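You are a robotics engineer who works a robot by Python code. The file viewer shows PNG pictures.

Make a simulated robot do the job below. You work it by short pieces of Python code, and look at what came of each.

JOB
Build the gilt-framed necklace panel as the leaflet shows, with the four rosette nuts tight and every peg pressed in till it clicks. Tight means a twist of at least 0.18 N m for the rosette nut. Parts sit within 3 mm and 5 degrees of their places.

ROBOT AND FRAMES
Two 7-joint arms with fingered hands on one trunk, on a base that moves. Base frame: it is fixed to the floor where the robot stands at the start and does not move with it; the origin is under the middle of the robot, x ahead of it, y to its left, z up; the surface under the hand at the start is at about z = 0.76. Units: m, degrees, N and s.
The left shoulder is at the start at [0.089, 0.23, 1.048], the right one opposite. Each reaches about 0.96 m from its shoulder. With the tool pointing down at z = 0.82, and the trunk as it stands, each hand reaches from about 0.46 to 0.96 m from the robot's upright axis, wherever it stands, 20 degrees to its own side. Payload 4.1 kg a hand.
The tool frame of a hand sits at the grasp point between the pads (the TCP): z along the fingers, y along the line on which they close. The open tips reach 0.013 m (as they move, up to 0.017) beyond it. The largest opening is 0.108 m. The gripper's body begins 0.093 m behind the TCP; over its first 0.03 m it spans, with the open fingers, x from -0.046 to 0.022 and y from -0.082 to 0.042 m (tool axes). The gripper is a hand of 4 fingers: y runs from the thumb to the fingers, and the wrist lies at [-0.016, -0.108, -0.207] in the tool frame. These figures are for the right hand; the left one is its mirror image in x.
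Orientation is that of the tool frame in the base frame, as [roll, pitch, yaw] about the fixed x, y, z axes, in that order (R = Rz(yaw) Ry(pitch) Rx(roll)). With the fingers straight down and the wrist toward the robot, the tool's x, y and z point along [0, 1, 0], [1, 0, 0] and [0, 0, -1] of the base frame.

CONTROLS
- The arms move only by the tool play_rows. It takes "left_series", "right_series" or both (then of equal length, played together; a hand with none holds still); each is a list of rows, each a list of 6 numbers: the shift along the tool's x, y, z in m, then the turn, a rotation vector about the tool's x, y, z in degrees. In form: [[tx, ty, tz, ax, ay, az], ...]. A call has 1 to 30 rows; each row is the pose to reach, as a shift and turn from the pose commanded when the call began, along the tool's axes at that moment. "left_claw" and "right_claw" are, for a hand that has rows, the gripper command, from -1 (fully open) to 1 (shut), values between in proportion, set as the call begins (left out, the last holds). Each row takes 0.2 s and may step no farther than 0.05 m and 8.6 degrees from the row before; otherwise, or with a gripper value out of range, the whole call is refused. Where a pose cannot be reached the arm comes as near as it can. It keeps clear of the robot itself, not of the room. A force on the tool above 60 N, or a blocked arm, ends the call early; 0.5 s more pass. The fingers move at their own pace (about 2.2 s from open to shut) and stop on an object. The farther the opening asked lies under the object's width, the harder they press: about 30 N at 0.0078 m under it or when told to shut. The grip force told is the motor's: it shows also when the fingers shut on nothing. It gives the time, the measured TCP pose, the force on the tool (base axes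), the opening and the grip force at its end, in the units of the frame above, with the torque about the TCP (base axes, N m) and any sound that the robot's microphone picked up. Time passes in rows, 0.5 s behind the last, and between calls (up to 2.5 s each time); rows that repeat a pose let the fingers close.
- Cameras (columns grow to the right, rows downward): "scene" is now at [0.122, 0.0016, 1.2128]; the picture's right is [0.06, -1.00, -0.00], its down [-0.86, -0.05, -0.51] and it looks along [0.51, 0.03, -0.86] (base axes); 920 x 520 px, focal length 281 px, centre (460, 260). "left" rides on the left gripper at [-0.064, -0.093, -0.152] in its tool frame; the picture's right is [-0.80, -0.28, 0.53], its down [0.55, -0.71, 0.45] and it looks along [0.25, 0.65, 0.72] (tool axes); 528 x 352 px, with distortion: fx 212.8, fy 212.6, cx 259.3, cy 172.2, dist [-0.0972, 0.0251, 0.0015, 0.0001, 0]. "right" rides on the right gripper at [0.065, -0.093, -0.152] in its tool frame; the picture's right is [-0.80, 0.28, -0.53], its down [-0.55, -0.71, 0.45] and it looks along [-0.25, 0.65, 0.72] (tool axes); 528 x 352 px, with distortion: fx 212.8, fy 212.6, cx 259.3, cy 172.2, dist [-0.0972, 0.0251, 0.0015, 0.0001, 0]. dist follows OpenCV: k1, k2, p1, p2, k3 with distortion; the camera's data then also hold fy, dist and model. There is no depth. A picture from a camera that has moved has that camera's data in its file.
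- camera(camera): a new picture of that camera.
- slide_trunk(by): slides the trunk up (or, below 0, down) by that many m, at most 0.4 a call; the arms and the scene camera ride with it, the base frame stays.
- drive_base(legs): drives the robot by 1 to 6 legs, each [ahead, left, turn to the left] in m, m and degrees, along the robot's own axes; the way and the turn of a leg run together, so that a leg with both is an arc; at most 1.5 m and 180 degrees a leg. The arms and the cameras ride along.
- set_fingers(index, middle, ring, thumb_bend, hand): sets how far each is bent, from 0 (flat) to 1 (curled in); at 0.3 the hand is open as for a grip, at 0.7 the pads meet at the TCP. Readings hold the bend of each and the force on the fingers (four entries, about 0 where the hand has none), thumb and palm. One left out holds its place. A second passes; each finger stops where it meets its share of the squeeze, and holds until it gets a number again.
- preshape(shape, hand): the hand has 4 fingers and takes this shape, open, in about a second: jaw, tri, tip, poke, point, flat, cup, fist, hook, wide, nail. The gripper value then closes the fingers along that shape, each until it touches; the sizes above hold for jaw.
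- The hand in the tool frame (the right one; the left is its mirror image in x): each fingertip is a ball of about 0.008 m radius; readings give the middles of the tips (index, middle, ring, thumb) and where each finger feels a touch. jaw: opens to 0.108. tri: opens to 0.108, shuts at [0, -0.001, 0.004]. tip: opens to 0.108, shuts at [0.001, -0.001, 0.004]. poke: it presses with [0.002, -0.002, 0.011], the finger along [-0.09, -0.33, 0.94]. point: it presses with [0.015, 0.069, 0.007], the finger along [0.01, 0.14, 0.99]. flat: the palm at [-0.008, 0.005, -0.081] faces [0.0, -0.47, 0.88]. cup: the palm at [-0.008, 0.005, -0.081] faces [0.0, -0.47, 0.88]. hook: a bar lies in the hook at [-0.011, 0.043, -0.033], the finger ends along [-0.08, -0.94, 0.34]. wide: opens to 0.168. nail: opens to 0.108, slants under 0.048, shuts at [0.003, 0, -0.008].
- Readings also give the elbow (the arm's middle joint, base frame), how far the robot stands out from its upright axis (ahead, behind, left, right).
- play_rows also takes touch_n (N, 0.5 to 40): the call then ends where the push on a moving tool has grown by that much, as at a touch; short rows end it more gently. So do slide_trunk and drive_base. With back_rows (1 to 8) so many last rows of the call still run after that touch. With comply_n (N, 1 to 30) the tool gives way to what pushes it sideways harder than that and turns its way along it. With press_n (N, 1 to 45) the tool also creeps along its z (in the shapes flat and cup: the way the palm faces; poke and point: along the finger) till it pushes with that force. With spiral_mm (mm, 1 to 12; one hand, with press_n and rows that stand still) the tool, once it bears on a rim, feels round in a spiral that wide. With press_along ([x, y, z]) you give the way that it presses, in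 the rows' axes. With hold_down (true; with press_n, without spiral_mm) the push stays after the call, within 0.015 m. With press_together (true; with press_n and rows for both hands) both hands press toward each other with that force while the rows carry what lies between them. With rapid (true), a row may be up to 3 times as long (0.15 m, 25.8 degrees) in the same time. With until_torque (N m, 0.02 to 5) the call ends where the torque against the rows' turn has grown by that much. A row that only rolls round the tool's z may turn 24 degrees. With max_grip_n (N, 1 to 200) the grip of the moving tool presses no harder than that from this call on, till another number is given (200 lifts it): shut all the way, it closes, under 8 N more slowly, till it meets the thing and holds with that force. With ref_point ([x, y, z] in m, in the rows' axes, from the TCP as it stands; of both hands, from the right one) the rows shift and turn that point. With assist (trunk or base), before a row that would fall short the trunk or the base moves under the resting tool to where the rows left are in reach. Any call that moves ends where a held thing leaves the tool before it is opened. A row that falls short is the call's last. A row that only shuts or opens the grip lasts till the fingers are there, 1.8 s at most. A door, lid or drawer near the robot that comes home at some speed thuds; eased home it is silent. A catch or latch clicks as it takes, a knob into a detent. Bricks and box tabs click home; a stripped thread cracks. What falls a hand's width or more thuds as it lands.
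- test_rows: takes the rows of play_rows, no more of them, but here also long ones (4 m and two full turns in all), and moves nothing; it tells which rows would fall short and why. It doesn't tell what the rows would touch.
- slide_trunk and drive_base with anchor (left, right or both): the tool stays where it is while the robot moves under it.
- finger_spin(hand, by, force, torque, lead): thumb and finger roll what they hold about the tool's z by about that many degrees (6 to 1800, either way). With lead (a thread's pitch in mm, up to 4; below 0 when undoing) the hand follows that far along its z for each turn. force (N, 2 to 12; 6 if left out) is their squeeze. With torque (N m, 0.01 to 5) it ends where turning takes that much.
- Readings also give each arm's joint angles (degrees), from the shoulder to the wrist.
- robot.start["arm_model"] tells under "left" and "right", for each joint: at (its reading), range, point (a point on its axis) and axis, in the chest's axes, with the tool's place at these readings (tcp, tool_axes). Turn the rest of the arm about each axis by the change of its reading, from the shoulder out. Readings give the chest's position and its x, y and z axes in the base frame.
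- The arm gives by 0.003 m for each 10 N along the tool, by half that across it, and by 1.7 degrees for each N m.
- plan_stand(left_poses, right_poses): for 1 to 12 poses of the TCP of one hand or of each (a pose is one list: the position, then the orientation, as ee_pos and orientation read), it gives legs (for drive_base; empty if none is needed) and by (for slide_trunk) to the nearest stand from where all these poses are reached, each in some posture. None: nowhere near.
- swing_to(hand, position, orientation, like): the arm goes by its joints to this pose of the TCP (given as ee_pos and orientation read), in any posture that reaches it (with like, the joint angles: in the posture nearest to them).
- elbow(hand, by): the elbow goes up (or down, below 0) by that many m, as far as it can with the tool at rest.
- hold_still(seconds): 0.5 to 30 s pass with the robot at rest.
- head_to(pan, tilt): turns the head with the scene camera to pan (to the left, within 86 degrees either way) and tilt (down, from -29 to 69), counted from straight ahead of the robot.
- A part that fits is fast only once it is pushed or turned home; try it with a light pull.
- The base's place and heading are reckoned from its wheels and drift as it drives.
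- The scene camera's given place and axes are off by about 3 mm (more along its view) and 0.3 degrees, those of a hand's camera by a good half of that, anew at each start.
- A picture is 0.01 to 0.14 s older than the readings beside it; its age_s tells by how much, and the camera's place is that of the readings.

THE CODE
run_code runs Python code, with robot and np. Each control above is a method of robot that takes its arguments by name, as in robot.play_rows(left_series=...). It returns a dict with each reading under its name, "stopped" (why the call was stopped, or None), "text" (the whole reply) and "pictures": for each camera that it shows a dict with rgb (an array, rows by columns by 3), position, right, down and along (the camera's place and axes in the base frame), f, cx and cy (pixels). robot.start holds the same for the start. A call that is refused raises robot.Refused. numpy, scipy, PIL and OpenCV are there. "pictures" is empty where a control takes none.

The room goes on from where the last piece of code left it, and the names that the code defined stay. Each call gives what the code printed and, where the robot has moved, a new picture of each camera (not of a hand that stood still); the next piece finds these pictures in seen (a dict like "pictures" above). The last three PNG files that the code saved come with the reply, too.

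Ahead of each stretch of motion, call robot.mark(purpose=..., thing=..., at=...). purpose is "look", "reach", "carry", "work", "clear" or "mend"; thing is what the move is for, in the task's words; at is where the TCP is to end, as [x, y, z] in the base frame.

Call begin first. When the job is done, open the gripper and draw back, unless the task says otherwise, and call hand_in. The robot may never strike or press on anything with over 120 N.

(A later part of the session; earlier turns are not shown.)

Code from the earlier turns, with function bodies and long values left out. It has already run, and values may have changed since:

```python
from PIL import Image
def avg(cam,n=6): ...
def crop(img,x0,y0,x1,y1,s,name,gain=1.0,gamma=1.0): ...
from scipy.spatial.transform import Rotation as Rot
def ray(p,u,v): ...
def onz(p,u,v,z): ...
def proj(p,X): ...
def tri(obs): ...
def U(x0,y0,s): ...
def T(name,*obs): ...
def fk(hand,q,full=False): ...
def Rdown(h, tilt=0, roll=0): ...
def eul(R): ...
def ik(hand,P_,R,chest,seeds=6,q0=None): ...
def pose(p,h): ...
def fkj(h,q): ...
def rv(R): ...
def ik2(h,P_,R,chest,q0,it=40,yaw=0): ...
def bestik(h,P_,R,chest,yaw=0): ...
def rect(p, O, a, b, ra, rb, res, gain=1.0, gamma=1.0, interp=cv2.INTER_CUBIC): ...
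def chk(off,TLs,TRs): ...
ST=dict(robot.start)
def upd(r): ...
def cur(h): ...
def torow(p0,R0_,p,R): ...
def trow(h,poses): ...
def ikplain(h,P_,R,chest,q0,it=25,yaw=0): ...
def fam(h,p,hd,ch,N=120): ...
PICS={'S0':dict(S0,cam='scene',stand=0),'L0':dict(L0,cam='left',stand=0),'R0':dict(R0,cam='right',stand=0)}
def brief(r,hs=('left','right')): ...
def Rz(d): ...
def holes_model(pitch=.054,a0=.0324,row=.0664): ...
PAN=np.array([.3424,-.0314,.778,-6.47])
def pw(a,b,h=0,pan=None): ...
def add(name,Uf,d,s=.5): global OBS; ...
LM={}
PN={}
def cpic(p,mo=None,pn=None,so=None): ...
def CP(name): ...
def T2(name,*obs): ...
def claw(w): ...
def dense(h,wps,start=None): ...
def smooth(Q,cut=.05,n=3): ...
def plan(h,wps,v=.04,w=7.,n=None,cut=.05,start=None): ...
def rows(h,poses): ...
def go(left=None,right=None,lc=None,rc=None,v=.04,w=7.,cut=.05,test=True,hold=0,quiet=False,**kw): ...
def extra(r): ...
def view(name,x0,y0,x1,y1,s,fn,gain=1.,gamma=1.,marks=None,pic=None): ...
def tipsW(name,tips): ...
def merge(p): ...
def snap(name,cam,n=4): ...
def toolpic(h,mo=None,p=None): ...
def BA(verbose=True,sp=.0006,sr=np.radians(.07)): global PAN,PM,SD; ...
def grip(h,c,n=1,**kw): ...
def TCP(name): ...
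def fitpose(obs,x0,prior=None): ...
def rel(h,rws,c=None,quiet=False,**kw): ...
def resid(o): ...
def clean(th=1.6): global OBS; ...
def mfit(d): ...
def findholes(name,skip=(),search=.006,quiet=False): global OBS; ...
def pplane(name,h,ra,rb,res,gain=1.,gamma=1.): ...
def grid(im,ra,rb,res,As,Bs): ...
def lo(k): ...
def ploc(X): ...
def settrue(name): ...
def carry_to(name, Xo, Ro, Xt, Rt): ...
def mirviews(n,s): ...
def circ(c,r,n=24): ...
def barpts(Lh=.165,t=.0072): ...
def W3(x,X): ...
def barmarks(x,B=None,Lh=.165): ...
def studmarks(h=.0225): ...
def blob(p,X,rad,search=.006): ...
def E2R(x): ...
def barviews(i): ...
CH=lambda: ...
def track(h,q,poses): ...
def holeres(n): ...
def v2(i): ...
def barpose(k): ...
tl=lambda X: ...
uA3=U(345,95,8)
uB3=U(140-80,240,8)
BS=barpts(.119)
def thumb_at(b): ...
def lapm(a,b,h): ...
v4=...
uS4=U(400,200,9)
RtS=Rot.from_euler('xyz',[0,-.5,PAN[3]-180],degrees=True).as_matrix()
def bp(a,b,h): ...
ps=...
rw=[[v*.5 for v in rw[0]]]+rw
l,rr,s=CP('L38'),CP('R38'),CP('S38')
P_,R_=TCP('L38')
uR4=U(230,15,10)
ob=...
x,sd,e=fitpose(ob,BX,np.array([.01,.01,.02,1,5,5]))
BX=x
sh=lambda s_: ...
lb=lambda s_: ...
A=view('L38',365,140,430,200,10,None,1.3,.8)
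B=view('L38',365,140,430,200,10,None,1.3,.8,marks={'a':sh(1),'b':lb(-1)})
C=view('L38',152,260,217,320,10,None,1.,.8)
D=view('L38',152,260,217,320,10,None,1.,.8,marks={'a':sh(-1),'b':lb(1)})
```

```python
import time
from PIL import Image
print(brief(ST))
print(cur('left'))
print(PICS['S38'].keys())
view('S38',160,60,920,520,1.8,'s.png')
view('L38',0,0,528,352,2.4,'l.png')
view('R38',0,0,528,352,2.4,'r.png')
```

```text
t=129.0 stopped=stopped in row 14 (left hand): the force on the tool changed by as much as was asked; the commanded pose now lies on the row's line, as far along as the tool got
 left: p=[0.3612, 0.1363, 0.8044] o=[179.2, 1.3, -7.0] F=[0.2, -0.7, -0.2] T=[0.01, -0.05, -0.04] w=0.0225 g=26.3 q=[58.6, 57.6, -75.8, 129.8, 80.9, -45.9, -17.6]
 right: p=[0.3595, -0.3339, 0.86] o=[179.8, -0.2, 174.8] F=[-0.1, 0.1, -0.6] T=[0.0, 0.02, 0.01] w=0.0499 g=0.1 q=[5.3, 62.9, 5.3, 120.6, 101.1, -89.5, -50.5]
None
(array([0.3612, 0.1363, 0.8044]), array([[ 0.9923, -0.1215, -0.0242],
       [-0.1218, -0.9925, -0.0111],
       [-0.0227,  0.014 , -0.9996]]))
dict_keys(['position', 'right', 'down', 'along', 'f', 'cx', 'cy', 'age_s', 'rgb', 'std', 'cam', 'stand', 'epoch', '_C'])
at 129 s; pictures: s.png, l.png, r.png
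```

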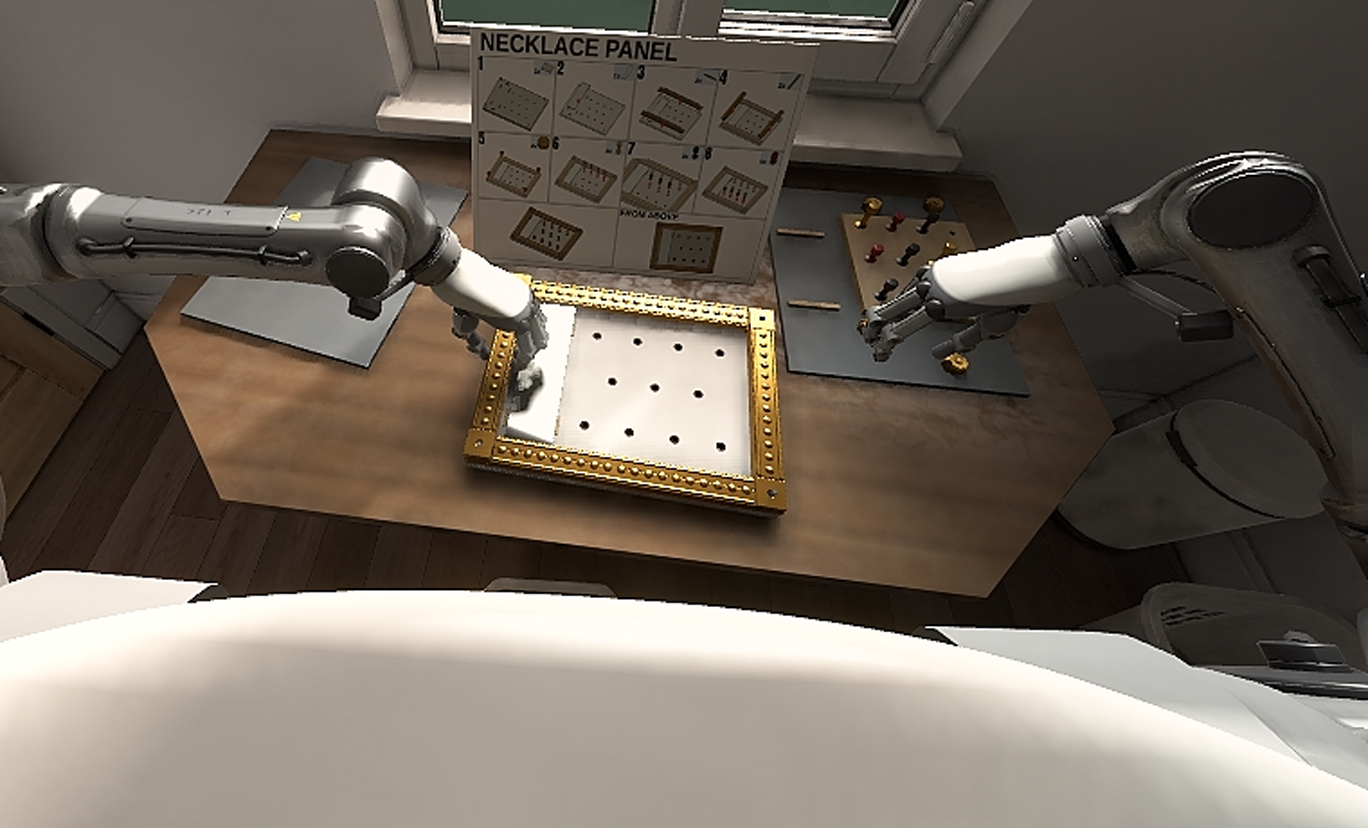

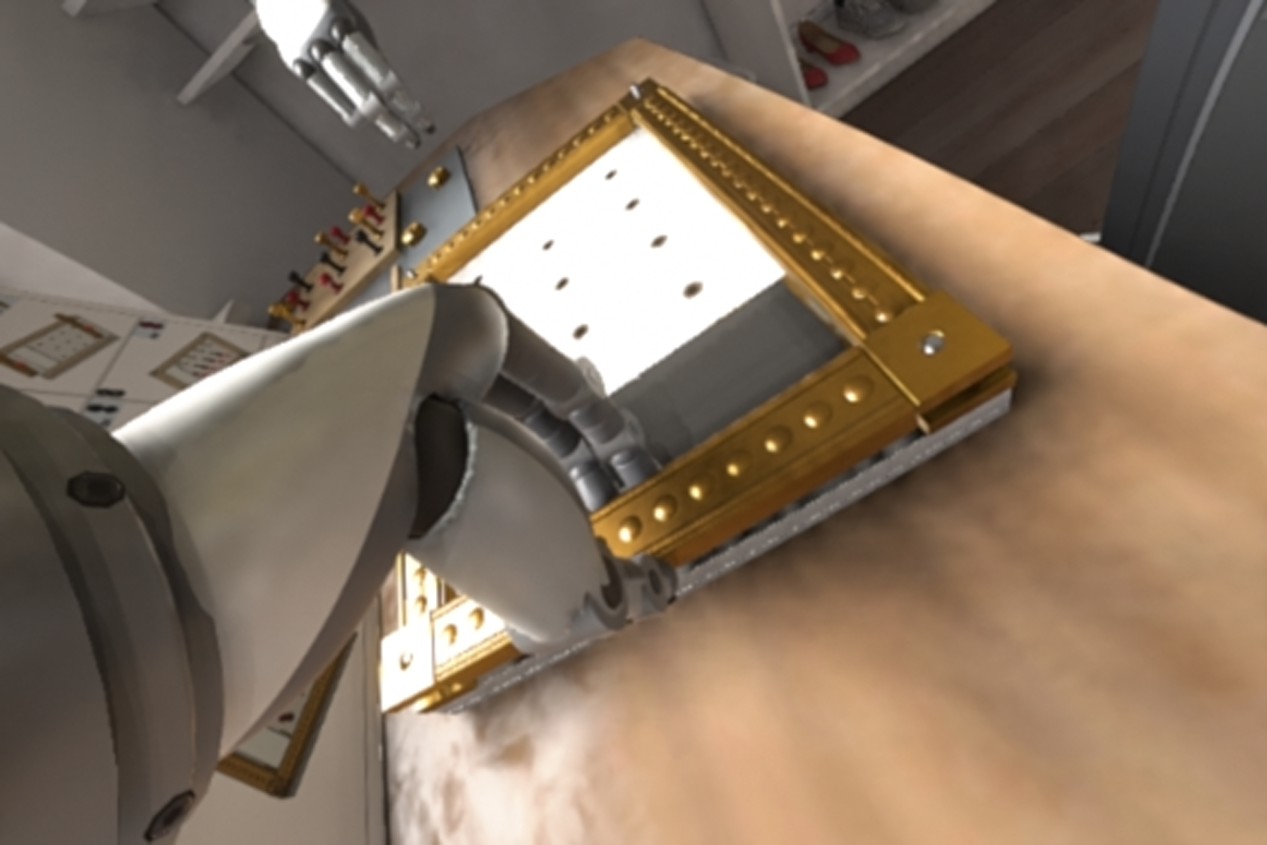

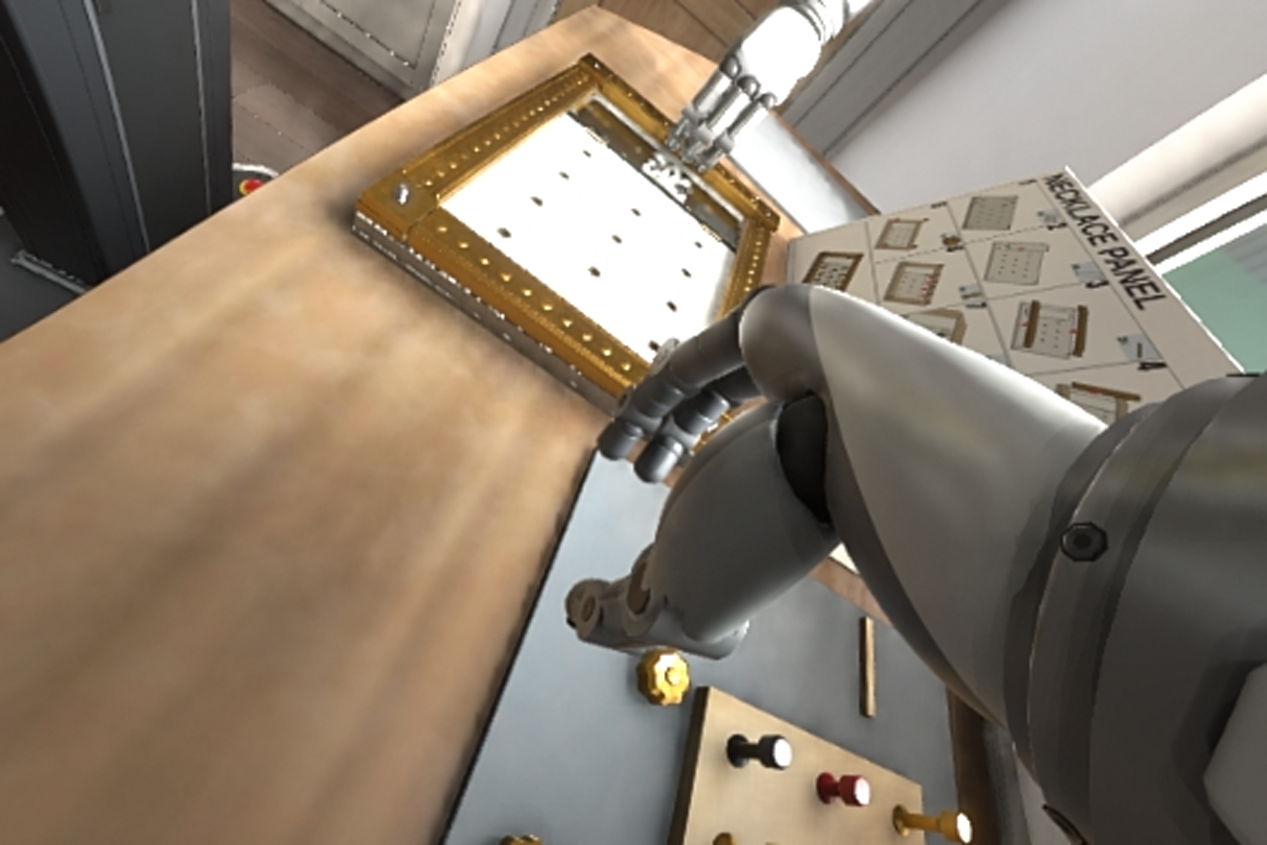

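```python
robot.mark(purpose="carry", thing="left short bar onto its studs", at=[0.3595,0.1365,0.797])
rw=[[-0.0008,0,-0.0008,0,0,0],[-0.0017,0,-0.0008,0,0,0],[-0.0018,0,0.0002,0,0,0]]+[[-0.0018,0,0.0002+0.001*i,0,0,0] for i in range(1,8)]
r=rel('left',rw,touch_n=4)
print(r['text'][:300])
```

```text
t=131.5 stopped=None
 left: p=[0.3587, 0.1363, 0.7981] o=[179.2, 1.4, -6.8] F=[1.6, -0.6, -0.7] T=[-0.02, -0.03, 0.07] w=0.0212 g=25.6 q=[57.8, 57.4, -76.1, 129.6, 79.9, -45.6, -17.6]
  >> left joints allow a turn about the tool's z of: [240.0, -110.0]
  tips [[-0.0094, 0.0189, 0.0053], [0.01, 0.0205, 0.0041], [0.0273, 0.0185, -0.0003], [0.001, -0.0232, 0.0029]] [14.9, 6.0, 4.3, 0.0, 24.9, 0.0]
time_s: 131.5
left_ee_pos: [0.3587, 0.1363, 0.7981]
left_orientation: [179.2, 1.4, -6.8]
left_contact_force: [1.6, -0.6, -0.7]
left_wrist_torque: [-0.02, -0.03, 0.07]
left_width: 0.0212
left_finger_force: 25.6
left_shape: jaw
left_bend: [0.61, 0.61, 0.62, 0.58]
left_finger forces: [14.9, 6.0, 4.3, 0
at 132 s; pictures: scene, left
```

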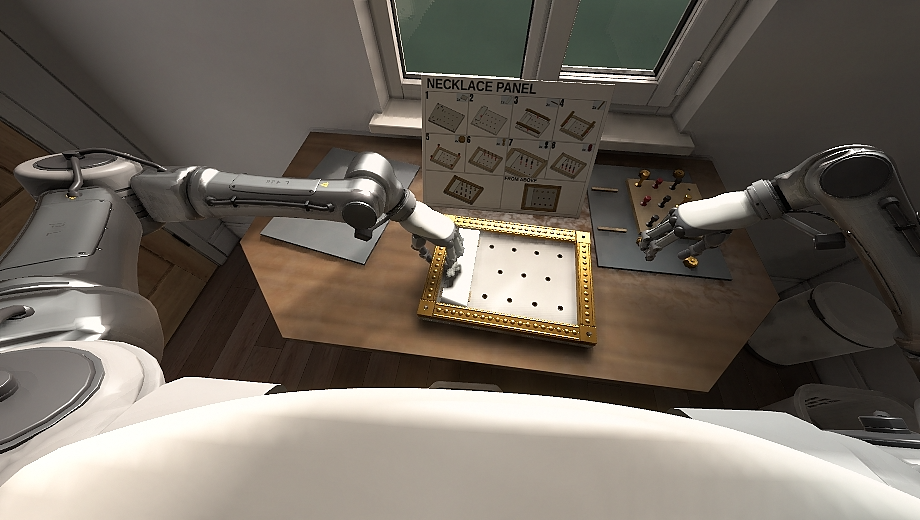

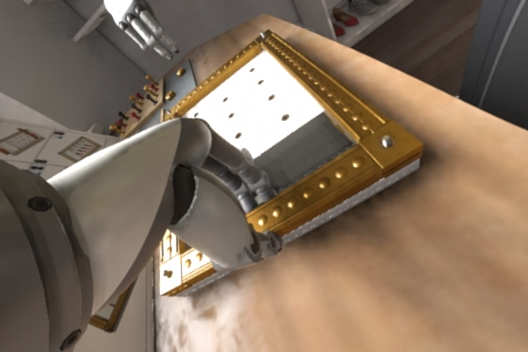

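```python
snap('L39','left'); snap('S39','scene'); snap('R39','right')
view('L39',320,90,450,200,8,'a.png',gamma=0.8)
view('L39',140,220,240,310,9,'b.png',gamma=1.2)
view('R39',220,10,340,110,9,'c.png',gamma=0.8)
```

```text
at 132 s; pictures: a.png, b.png, c.png
```

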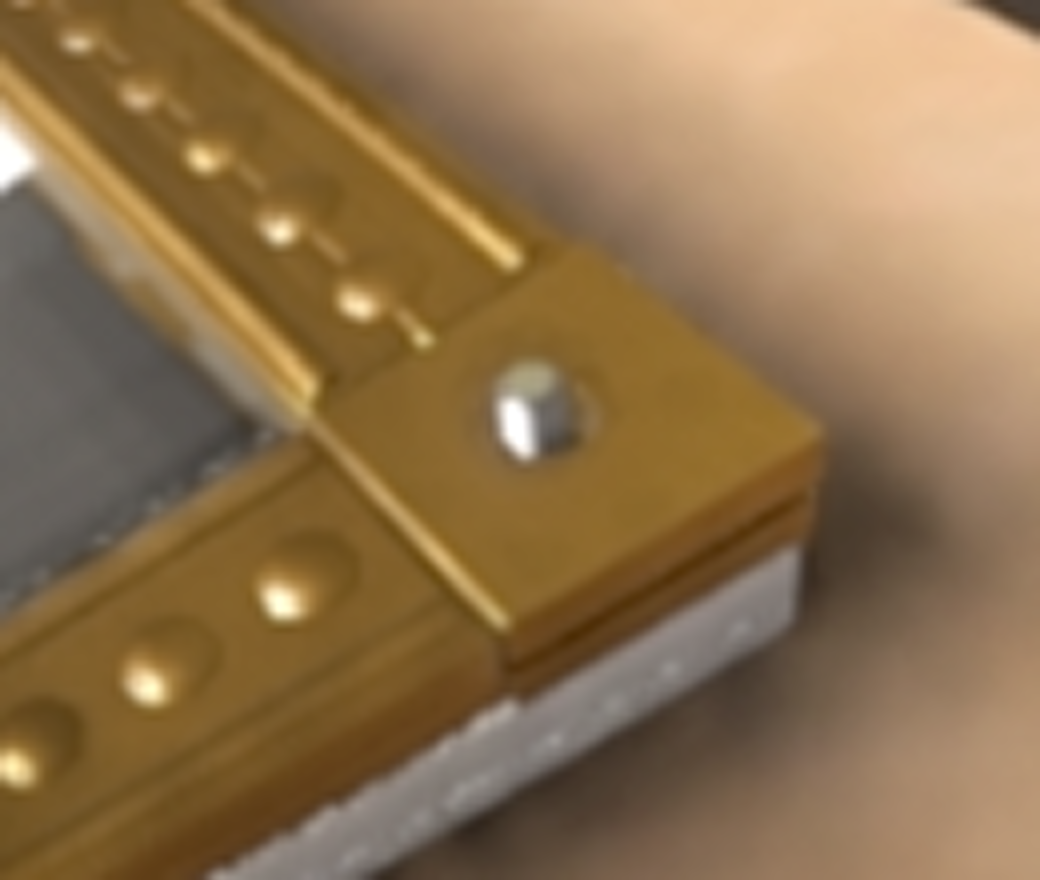

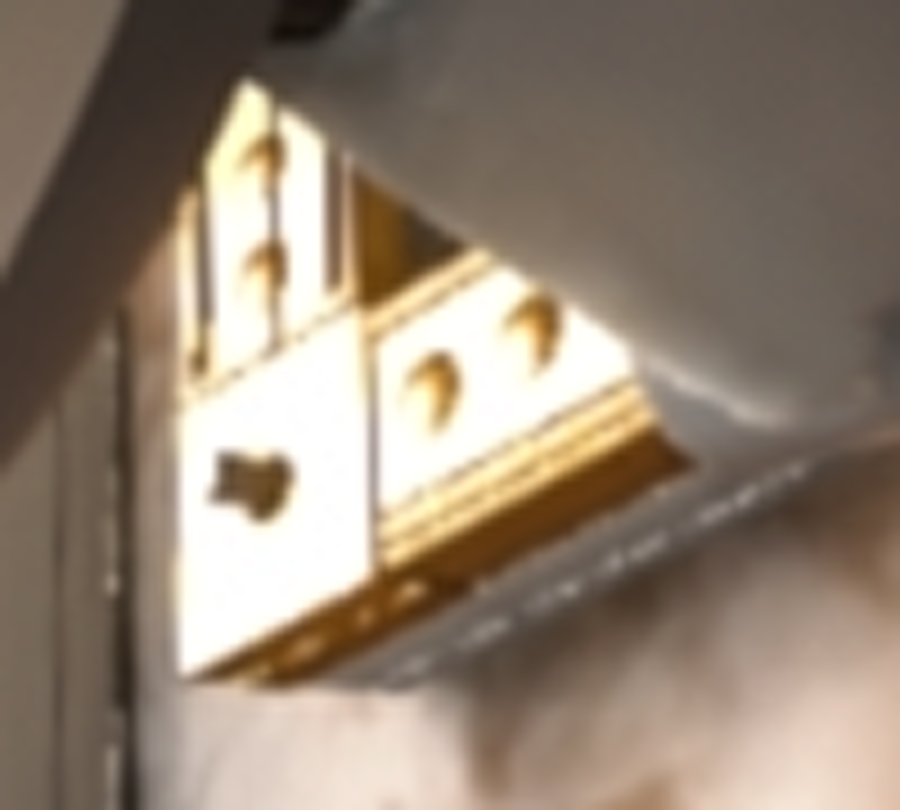

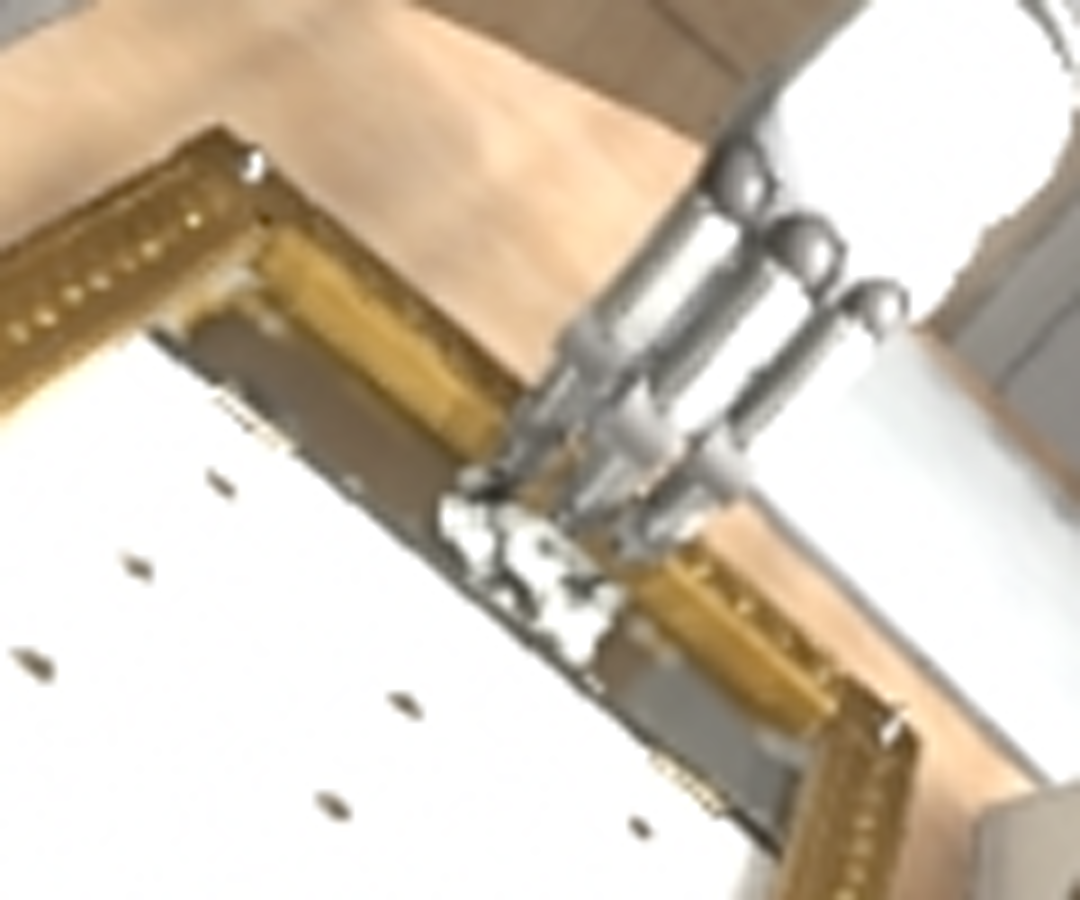

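```python
view('R39',250,258,302,310,18,'a.png',gamma=1.0)
view('L39',155,55,205,115,16,'b.png',gamma=1.0)
view('S39',620,160,740,280,8,'c.png',gamma=0.8)
print(list(PICS.keys()))
for n in PICS:
    if PICS[n]['cam']=='right':
        p=CP(n)
        out=[]
        for k in ('nut1','nut2'):
            uv=proj(p,LM[k]); d=np.linalg.norm(p['position']-LM[k])
            out.append((np.round(np.ravel(uv)).tolist(), round(d,3)))
        print(n,PICS[n]['stand'],out)
```

```text
['S0', 'L0', 'R0', 'S1', 'L1', 'R1', 'S2', 'L2', 'R2', 'R3', 'L3', 'S3', 'R4', 'R5', 'S5', 'R6', 'S6', 'R7', 'R8', 'R9', 'R10', 'R11', 'R12', 'R13', 'S13', 'R14', 'S14', 'R15', 'S15', 'L16', 'R16', 'S16', 'L17', 'R17', 'S17', 'L18', 'R18', 'S18', 'L19', 'R19', 'S19', 'S20', 'L20', 'L21', 'L22', 'S22', 'L23', 'R23', 'S23', 'L24', 'R24', 'S24', 'L25', 'S25', 'L26', 'S26', 'L27', 'L28', 'R28', 'S28', 'L29', 'R29', 'S29', 'L30', 'R30', 'S30', 'L31', 'S31', 'R31', 'L32', 'L33', 'L34', 'S34', 'L35', 'S35', 'R35', 'L36', 'L37', 'R37', 'S37', 'L38', 'R38', 'S38', 'L39', 'S39', 'R39']
R0 0 [([125.0, 271.0], np.float64(0.387)), ([164.0, 335.0], np.float64(0.397))]
R1 0 [([122.0, 277.0], np.float64(0.515)), ([151.0, 325.0], np.float64(0.522))]
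R2 1 [([173.0, 249.0], np.float64(0.532)), ([199.0, 291.0], np.float64(0.54))]
R3 1 [([93.0, 246.0], np.float64(0.229)), ([-355.0, 492.0], np.float64(0.249))]
R4 1 [([87.0, 231.0], np.float64(0.164)), ([-4543.0, 2420.0], np.float64(0.192))]
R5 1 [([221.0, 305.0], np.float64(0.234)), ([94.0, 456.0], np.float64(0.23))]
R6 1 [([221.0, 305.0], np.float64(0.234)), ([94.0, 457.0], np.float64(0.23))]
R7 1 [([260.0, 280.0], np.float64(0.203)), ([153.0, 441.0], np.float64(0.188))]
R8 1 [([272.0, 279.0], np.float64(0.19)), ([161.0, 459.0], np.float64(0.173))]
R9 1 [([273.0, 280.0], np.float64(0.189)), ([160.0, 473.0], np.float64(0.17))]
R10 1 [([266.0, 285.0], np.float64(0.195)), ([154.0, 471.0], np.float64(0.18))]
R11 1 [([145.0, 257.0], np.float64(0.164)), ([-638.0, 821.0], np.float64(0.183))]
R12 1 [([119.0, 241.0], np.float64(0.157)), ([-2155.0, 1550.0], np.float64(0.179))]
R13 1 [([18106.0, -536647.0], np.float64(0.431)), ([1090.0, -5054.0], np.float64(0.495))]
R14 1 [([8302.0, -640579.0], np.float64(0.433)), ([1073.0, -5813.0], np.float64(0.498))]
R15 1 [([3919.0, -526674.0], np.float64(0.433)), ([987.0, -5383.0], np.float64(0.498))]
R16 1 [([280.0, 282.0], np.float64(0.293)), ([219.0, 369.0], np.float64(0.261))]
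R17 1 [([280.0, 281.0], np.float64(0.294)), ([220.0, 367.0], np.float64(0.261))]
R18 1 [([280.0, 281.0], np.float64(0.294)), ([220.0, 367.0], np.float64(0.261))]
R19 1 [([280.0, 281.0], np.float64(0.294)), ([219.0, 367.0], np.float64(0.261))]
R23 1 [([280.0, 282.0], np.float64(0.294)), ([219.0, 368.0], np.float64(0.261))]
R24 1 [([280.0, 282.0], np.float64(0.293)), ([219.0, 369.0], np.float64(0.261))]
R28 1 [([280.0, 282.0], np.float64(0.293)), ([220.0, 368.0], np.float64(0.261))]
R29 1 [([280.0, 282.0], np.float64(0.293)), ([220.0, 368.0], np.float64(0.261))]
R30 1 [([280.0, 282.0], np.float64(0.293)), ([220.0, 369.0], np.float64(0.261))]
R31 1 [([280.0, 282.0], np.float64(0.293)), ([220.0, 368.0], np.float64(0.26))]
R35 1 [([280.0, 281.0], np.float64(0.293)), ([219.0, 368.0], np.float64(0.261))]
R37 1 [([280.0, 282.0], np.float64(0.293)), ([219.0, 369.0], np.float64(0.261))]
R38 1 [([280.0, 282.0], np.float64(0.293)), ([219.0, 368.0], np.float64(0.261))]
R39 1 [([280.0, 281.0], np.float64(0.293)), ([220.0, 368.0], np.float64(0.26))]
at 132 s; pictures: a.png, b.png, c.png
```

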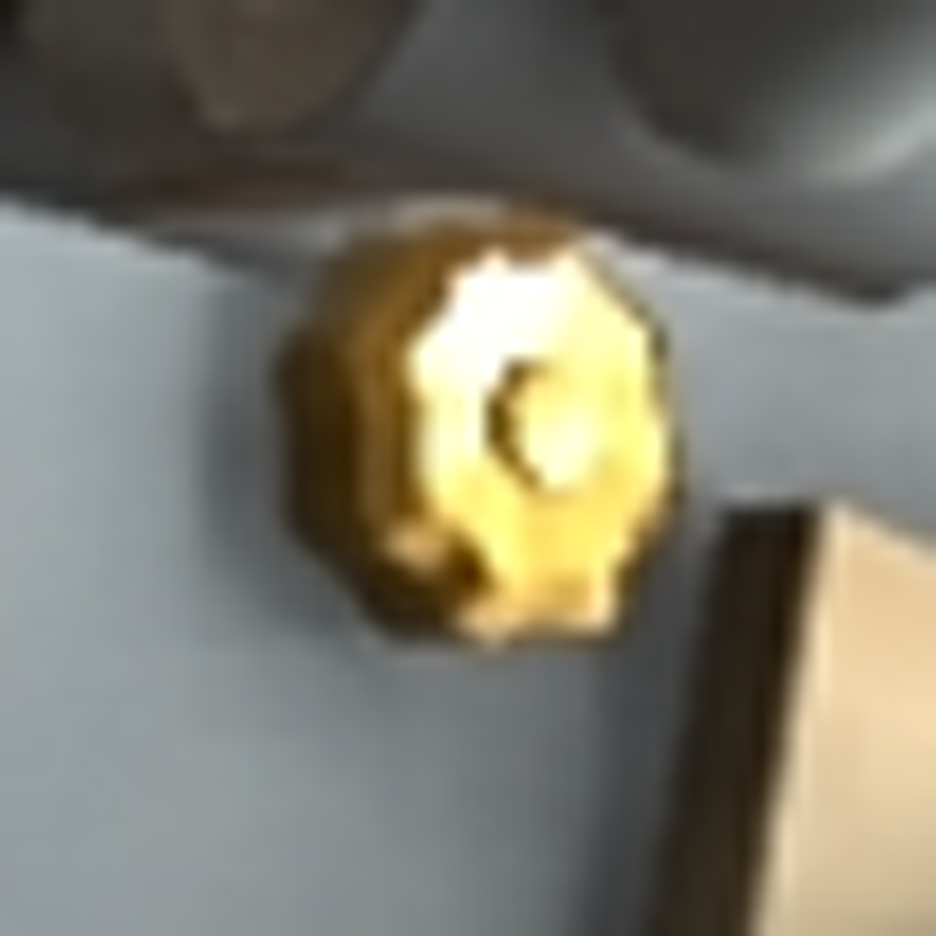

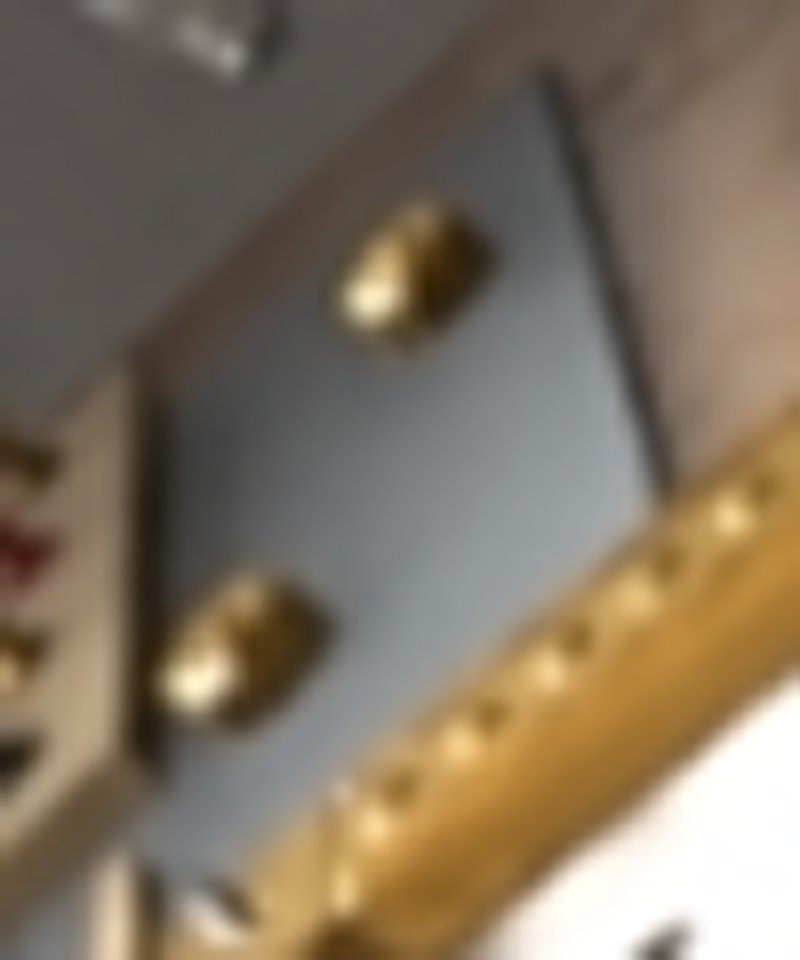

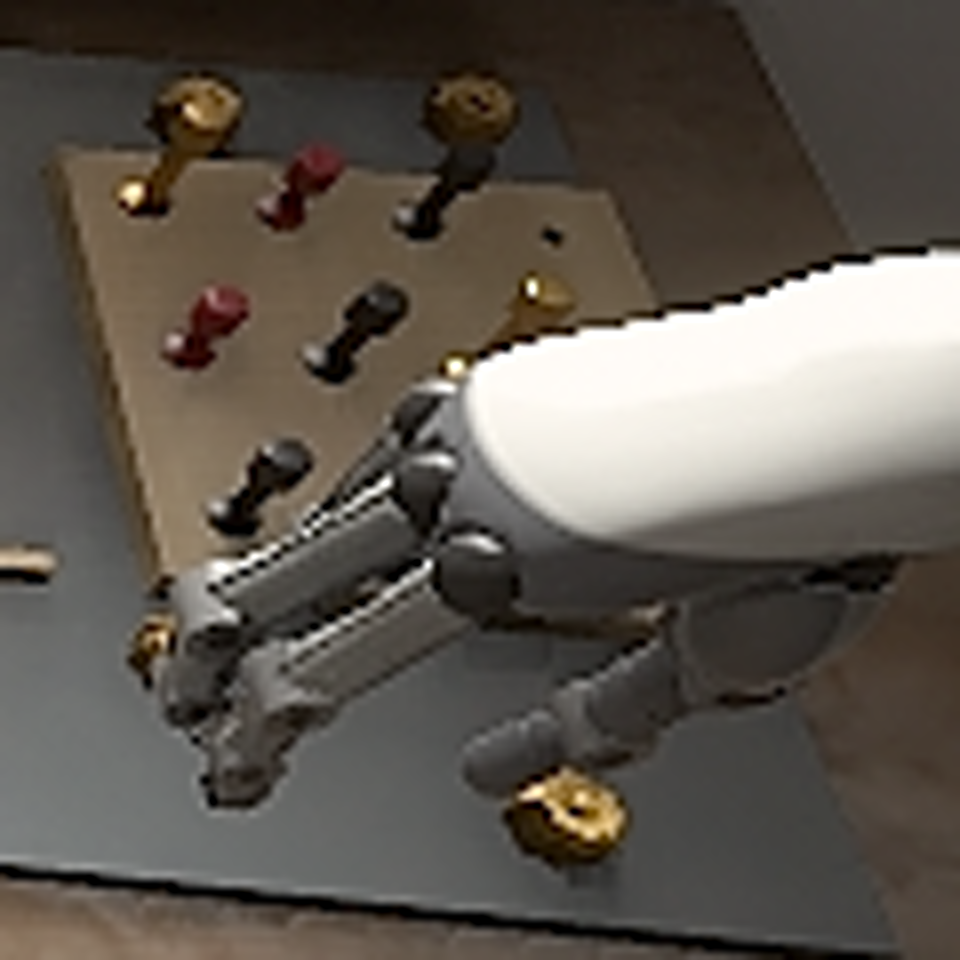

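```python
def tile(names_uv, half, s, fn, gamma=1.0, marks=None):
    import cv2
    ims=[]
    for i,(n,(u,v)) in enumerate(names_uv):
        rgb=np.asarray(PICS[n]['rgb'],np.float32)
        M=np.array([[s,0,-(u-half)*s],[0,s,-(v-half)*s]],float)
        im=cv2.warpAffine(rgb,M,(int(2*half*s),int(2*half*s)),flags=cv2.INTER_CUBIC)
        im=(255*np.clip(im/255,0,1)**gamma).astype(np.uint8).copy()
        if marks is not None:
            for pts,col in marks:
                uv=np.array([np.ravel(proj(CP(n),X)) for X in pts])
                for a in uv:
                    cv2.circle(im,(int(round((a[0]-u+half)*s)),int(round((a[1]-v+half)*s))),1,col,-1)
        cv2.putText(im,n,(5,20),0,0.7,(255,0,255),2)
        ims.append(im)
    nc=min(len(ims),3 if len(ims)>4 else 2)
    while len(ims)%nc: ims.append(np.zeros_like(ims[0]))
    out=np.vstack([np.hstack(ims[i:i+nc]) for i in range(0,len(ims),nc)])
    Image.fromarray(out).save(fn)
ns=['R4','R9','R11','R12']
tile([(n,np.ravel(proj(CP(n),LM['nut1']-[0,0,0.006]))) for n in ns],30,10,'a.png',0.7)
c=LM['nut1'].copy()
def ring(c,z,r,n=36):
    t=np.linspace(0,2*np.pi,n,endpoint=False)
    return np.c_[c[0]+r*np.cos(t),c[1]+r*np.sin(t),np.full(n,z)]
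tile([(n,np.ravel(proj(CP(n),LM['nut1']-[0,0,0.006]))) for n in ns],30,10,'b.png',0.7,marks=[(ring(c,0.768,0.015),(0,255,0)),(ring(c,0.778,0.015),(255,0,0)),([c],(0,0,255))])
```

```text
at 132 s; pictures: a.png, b.png
```

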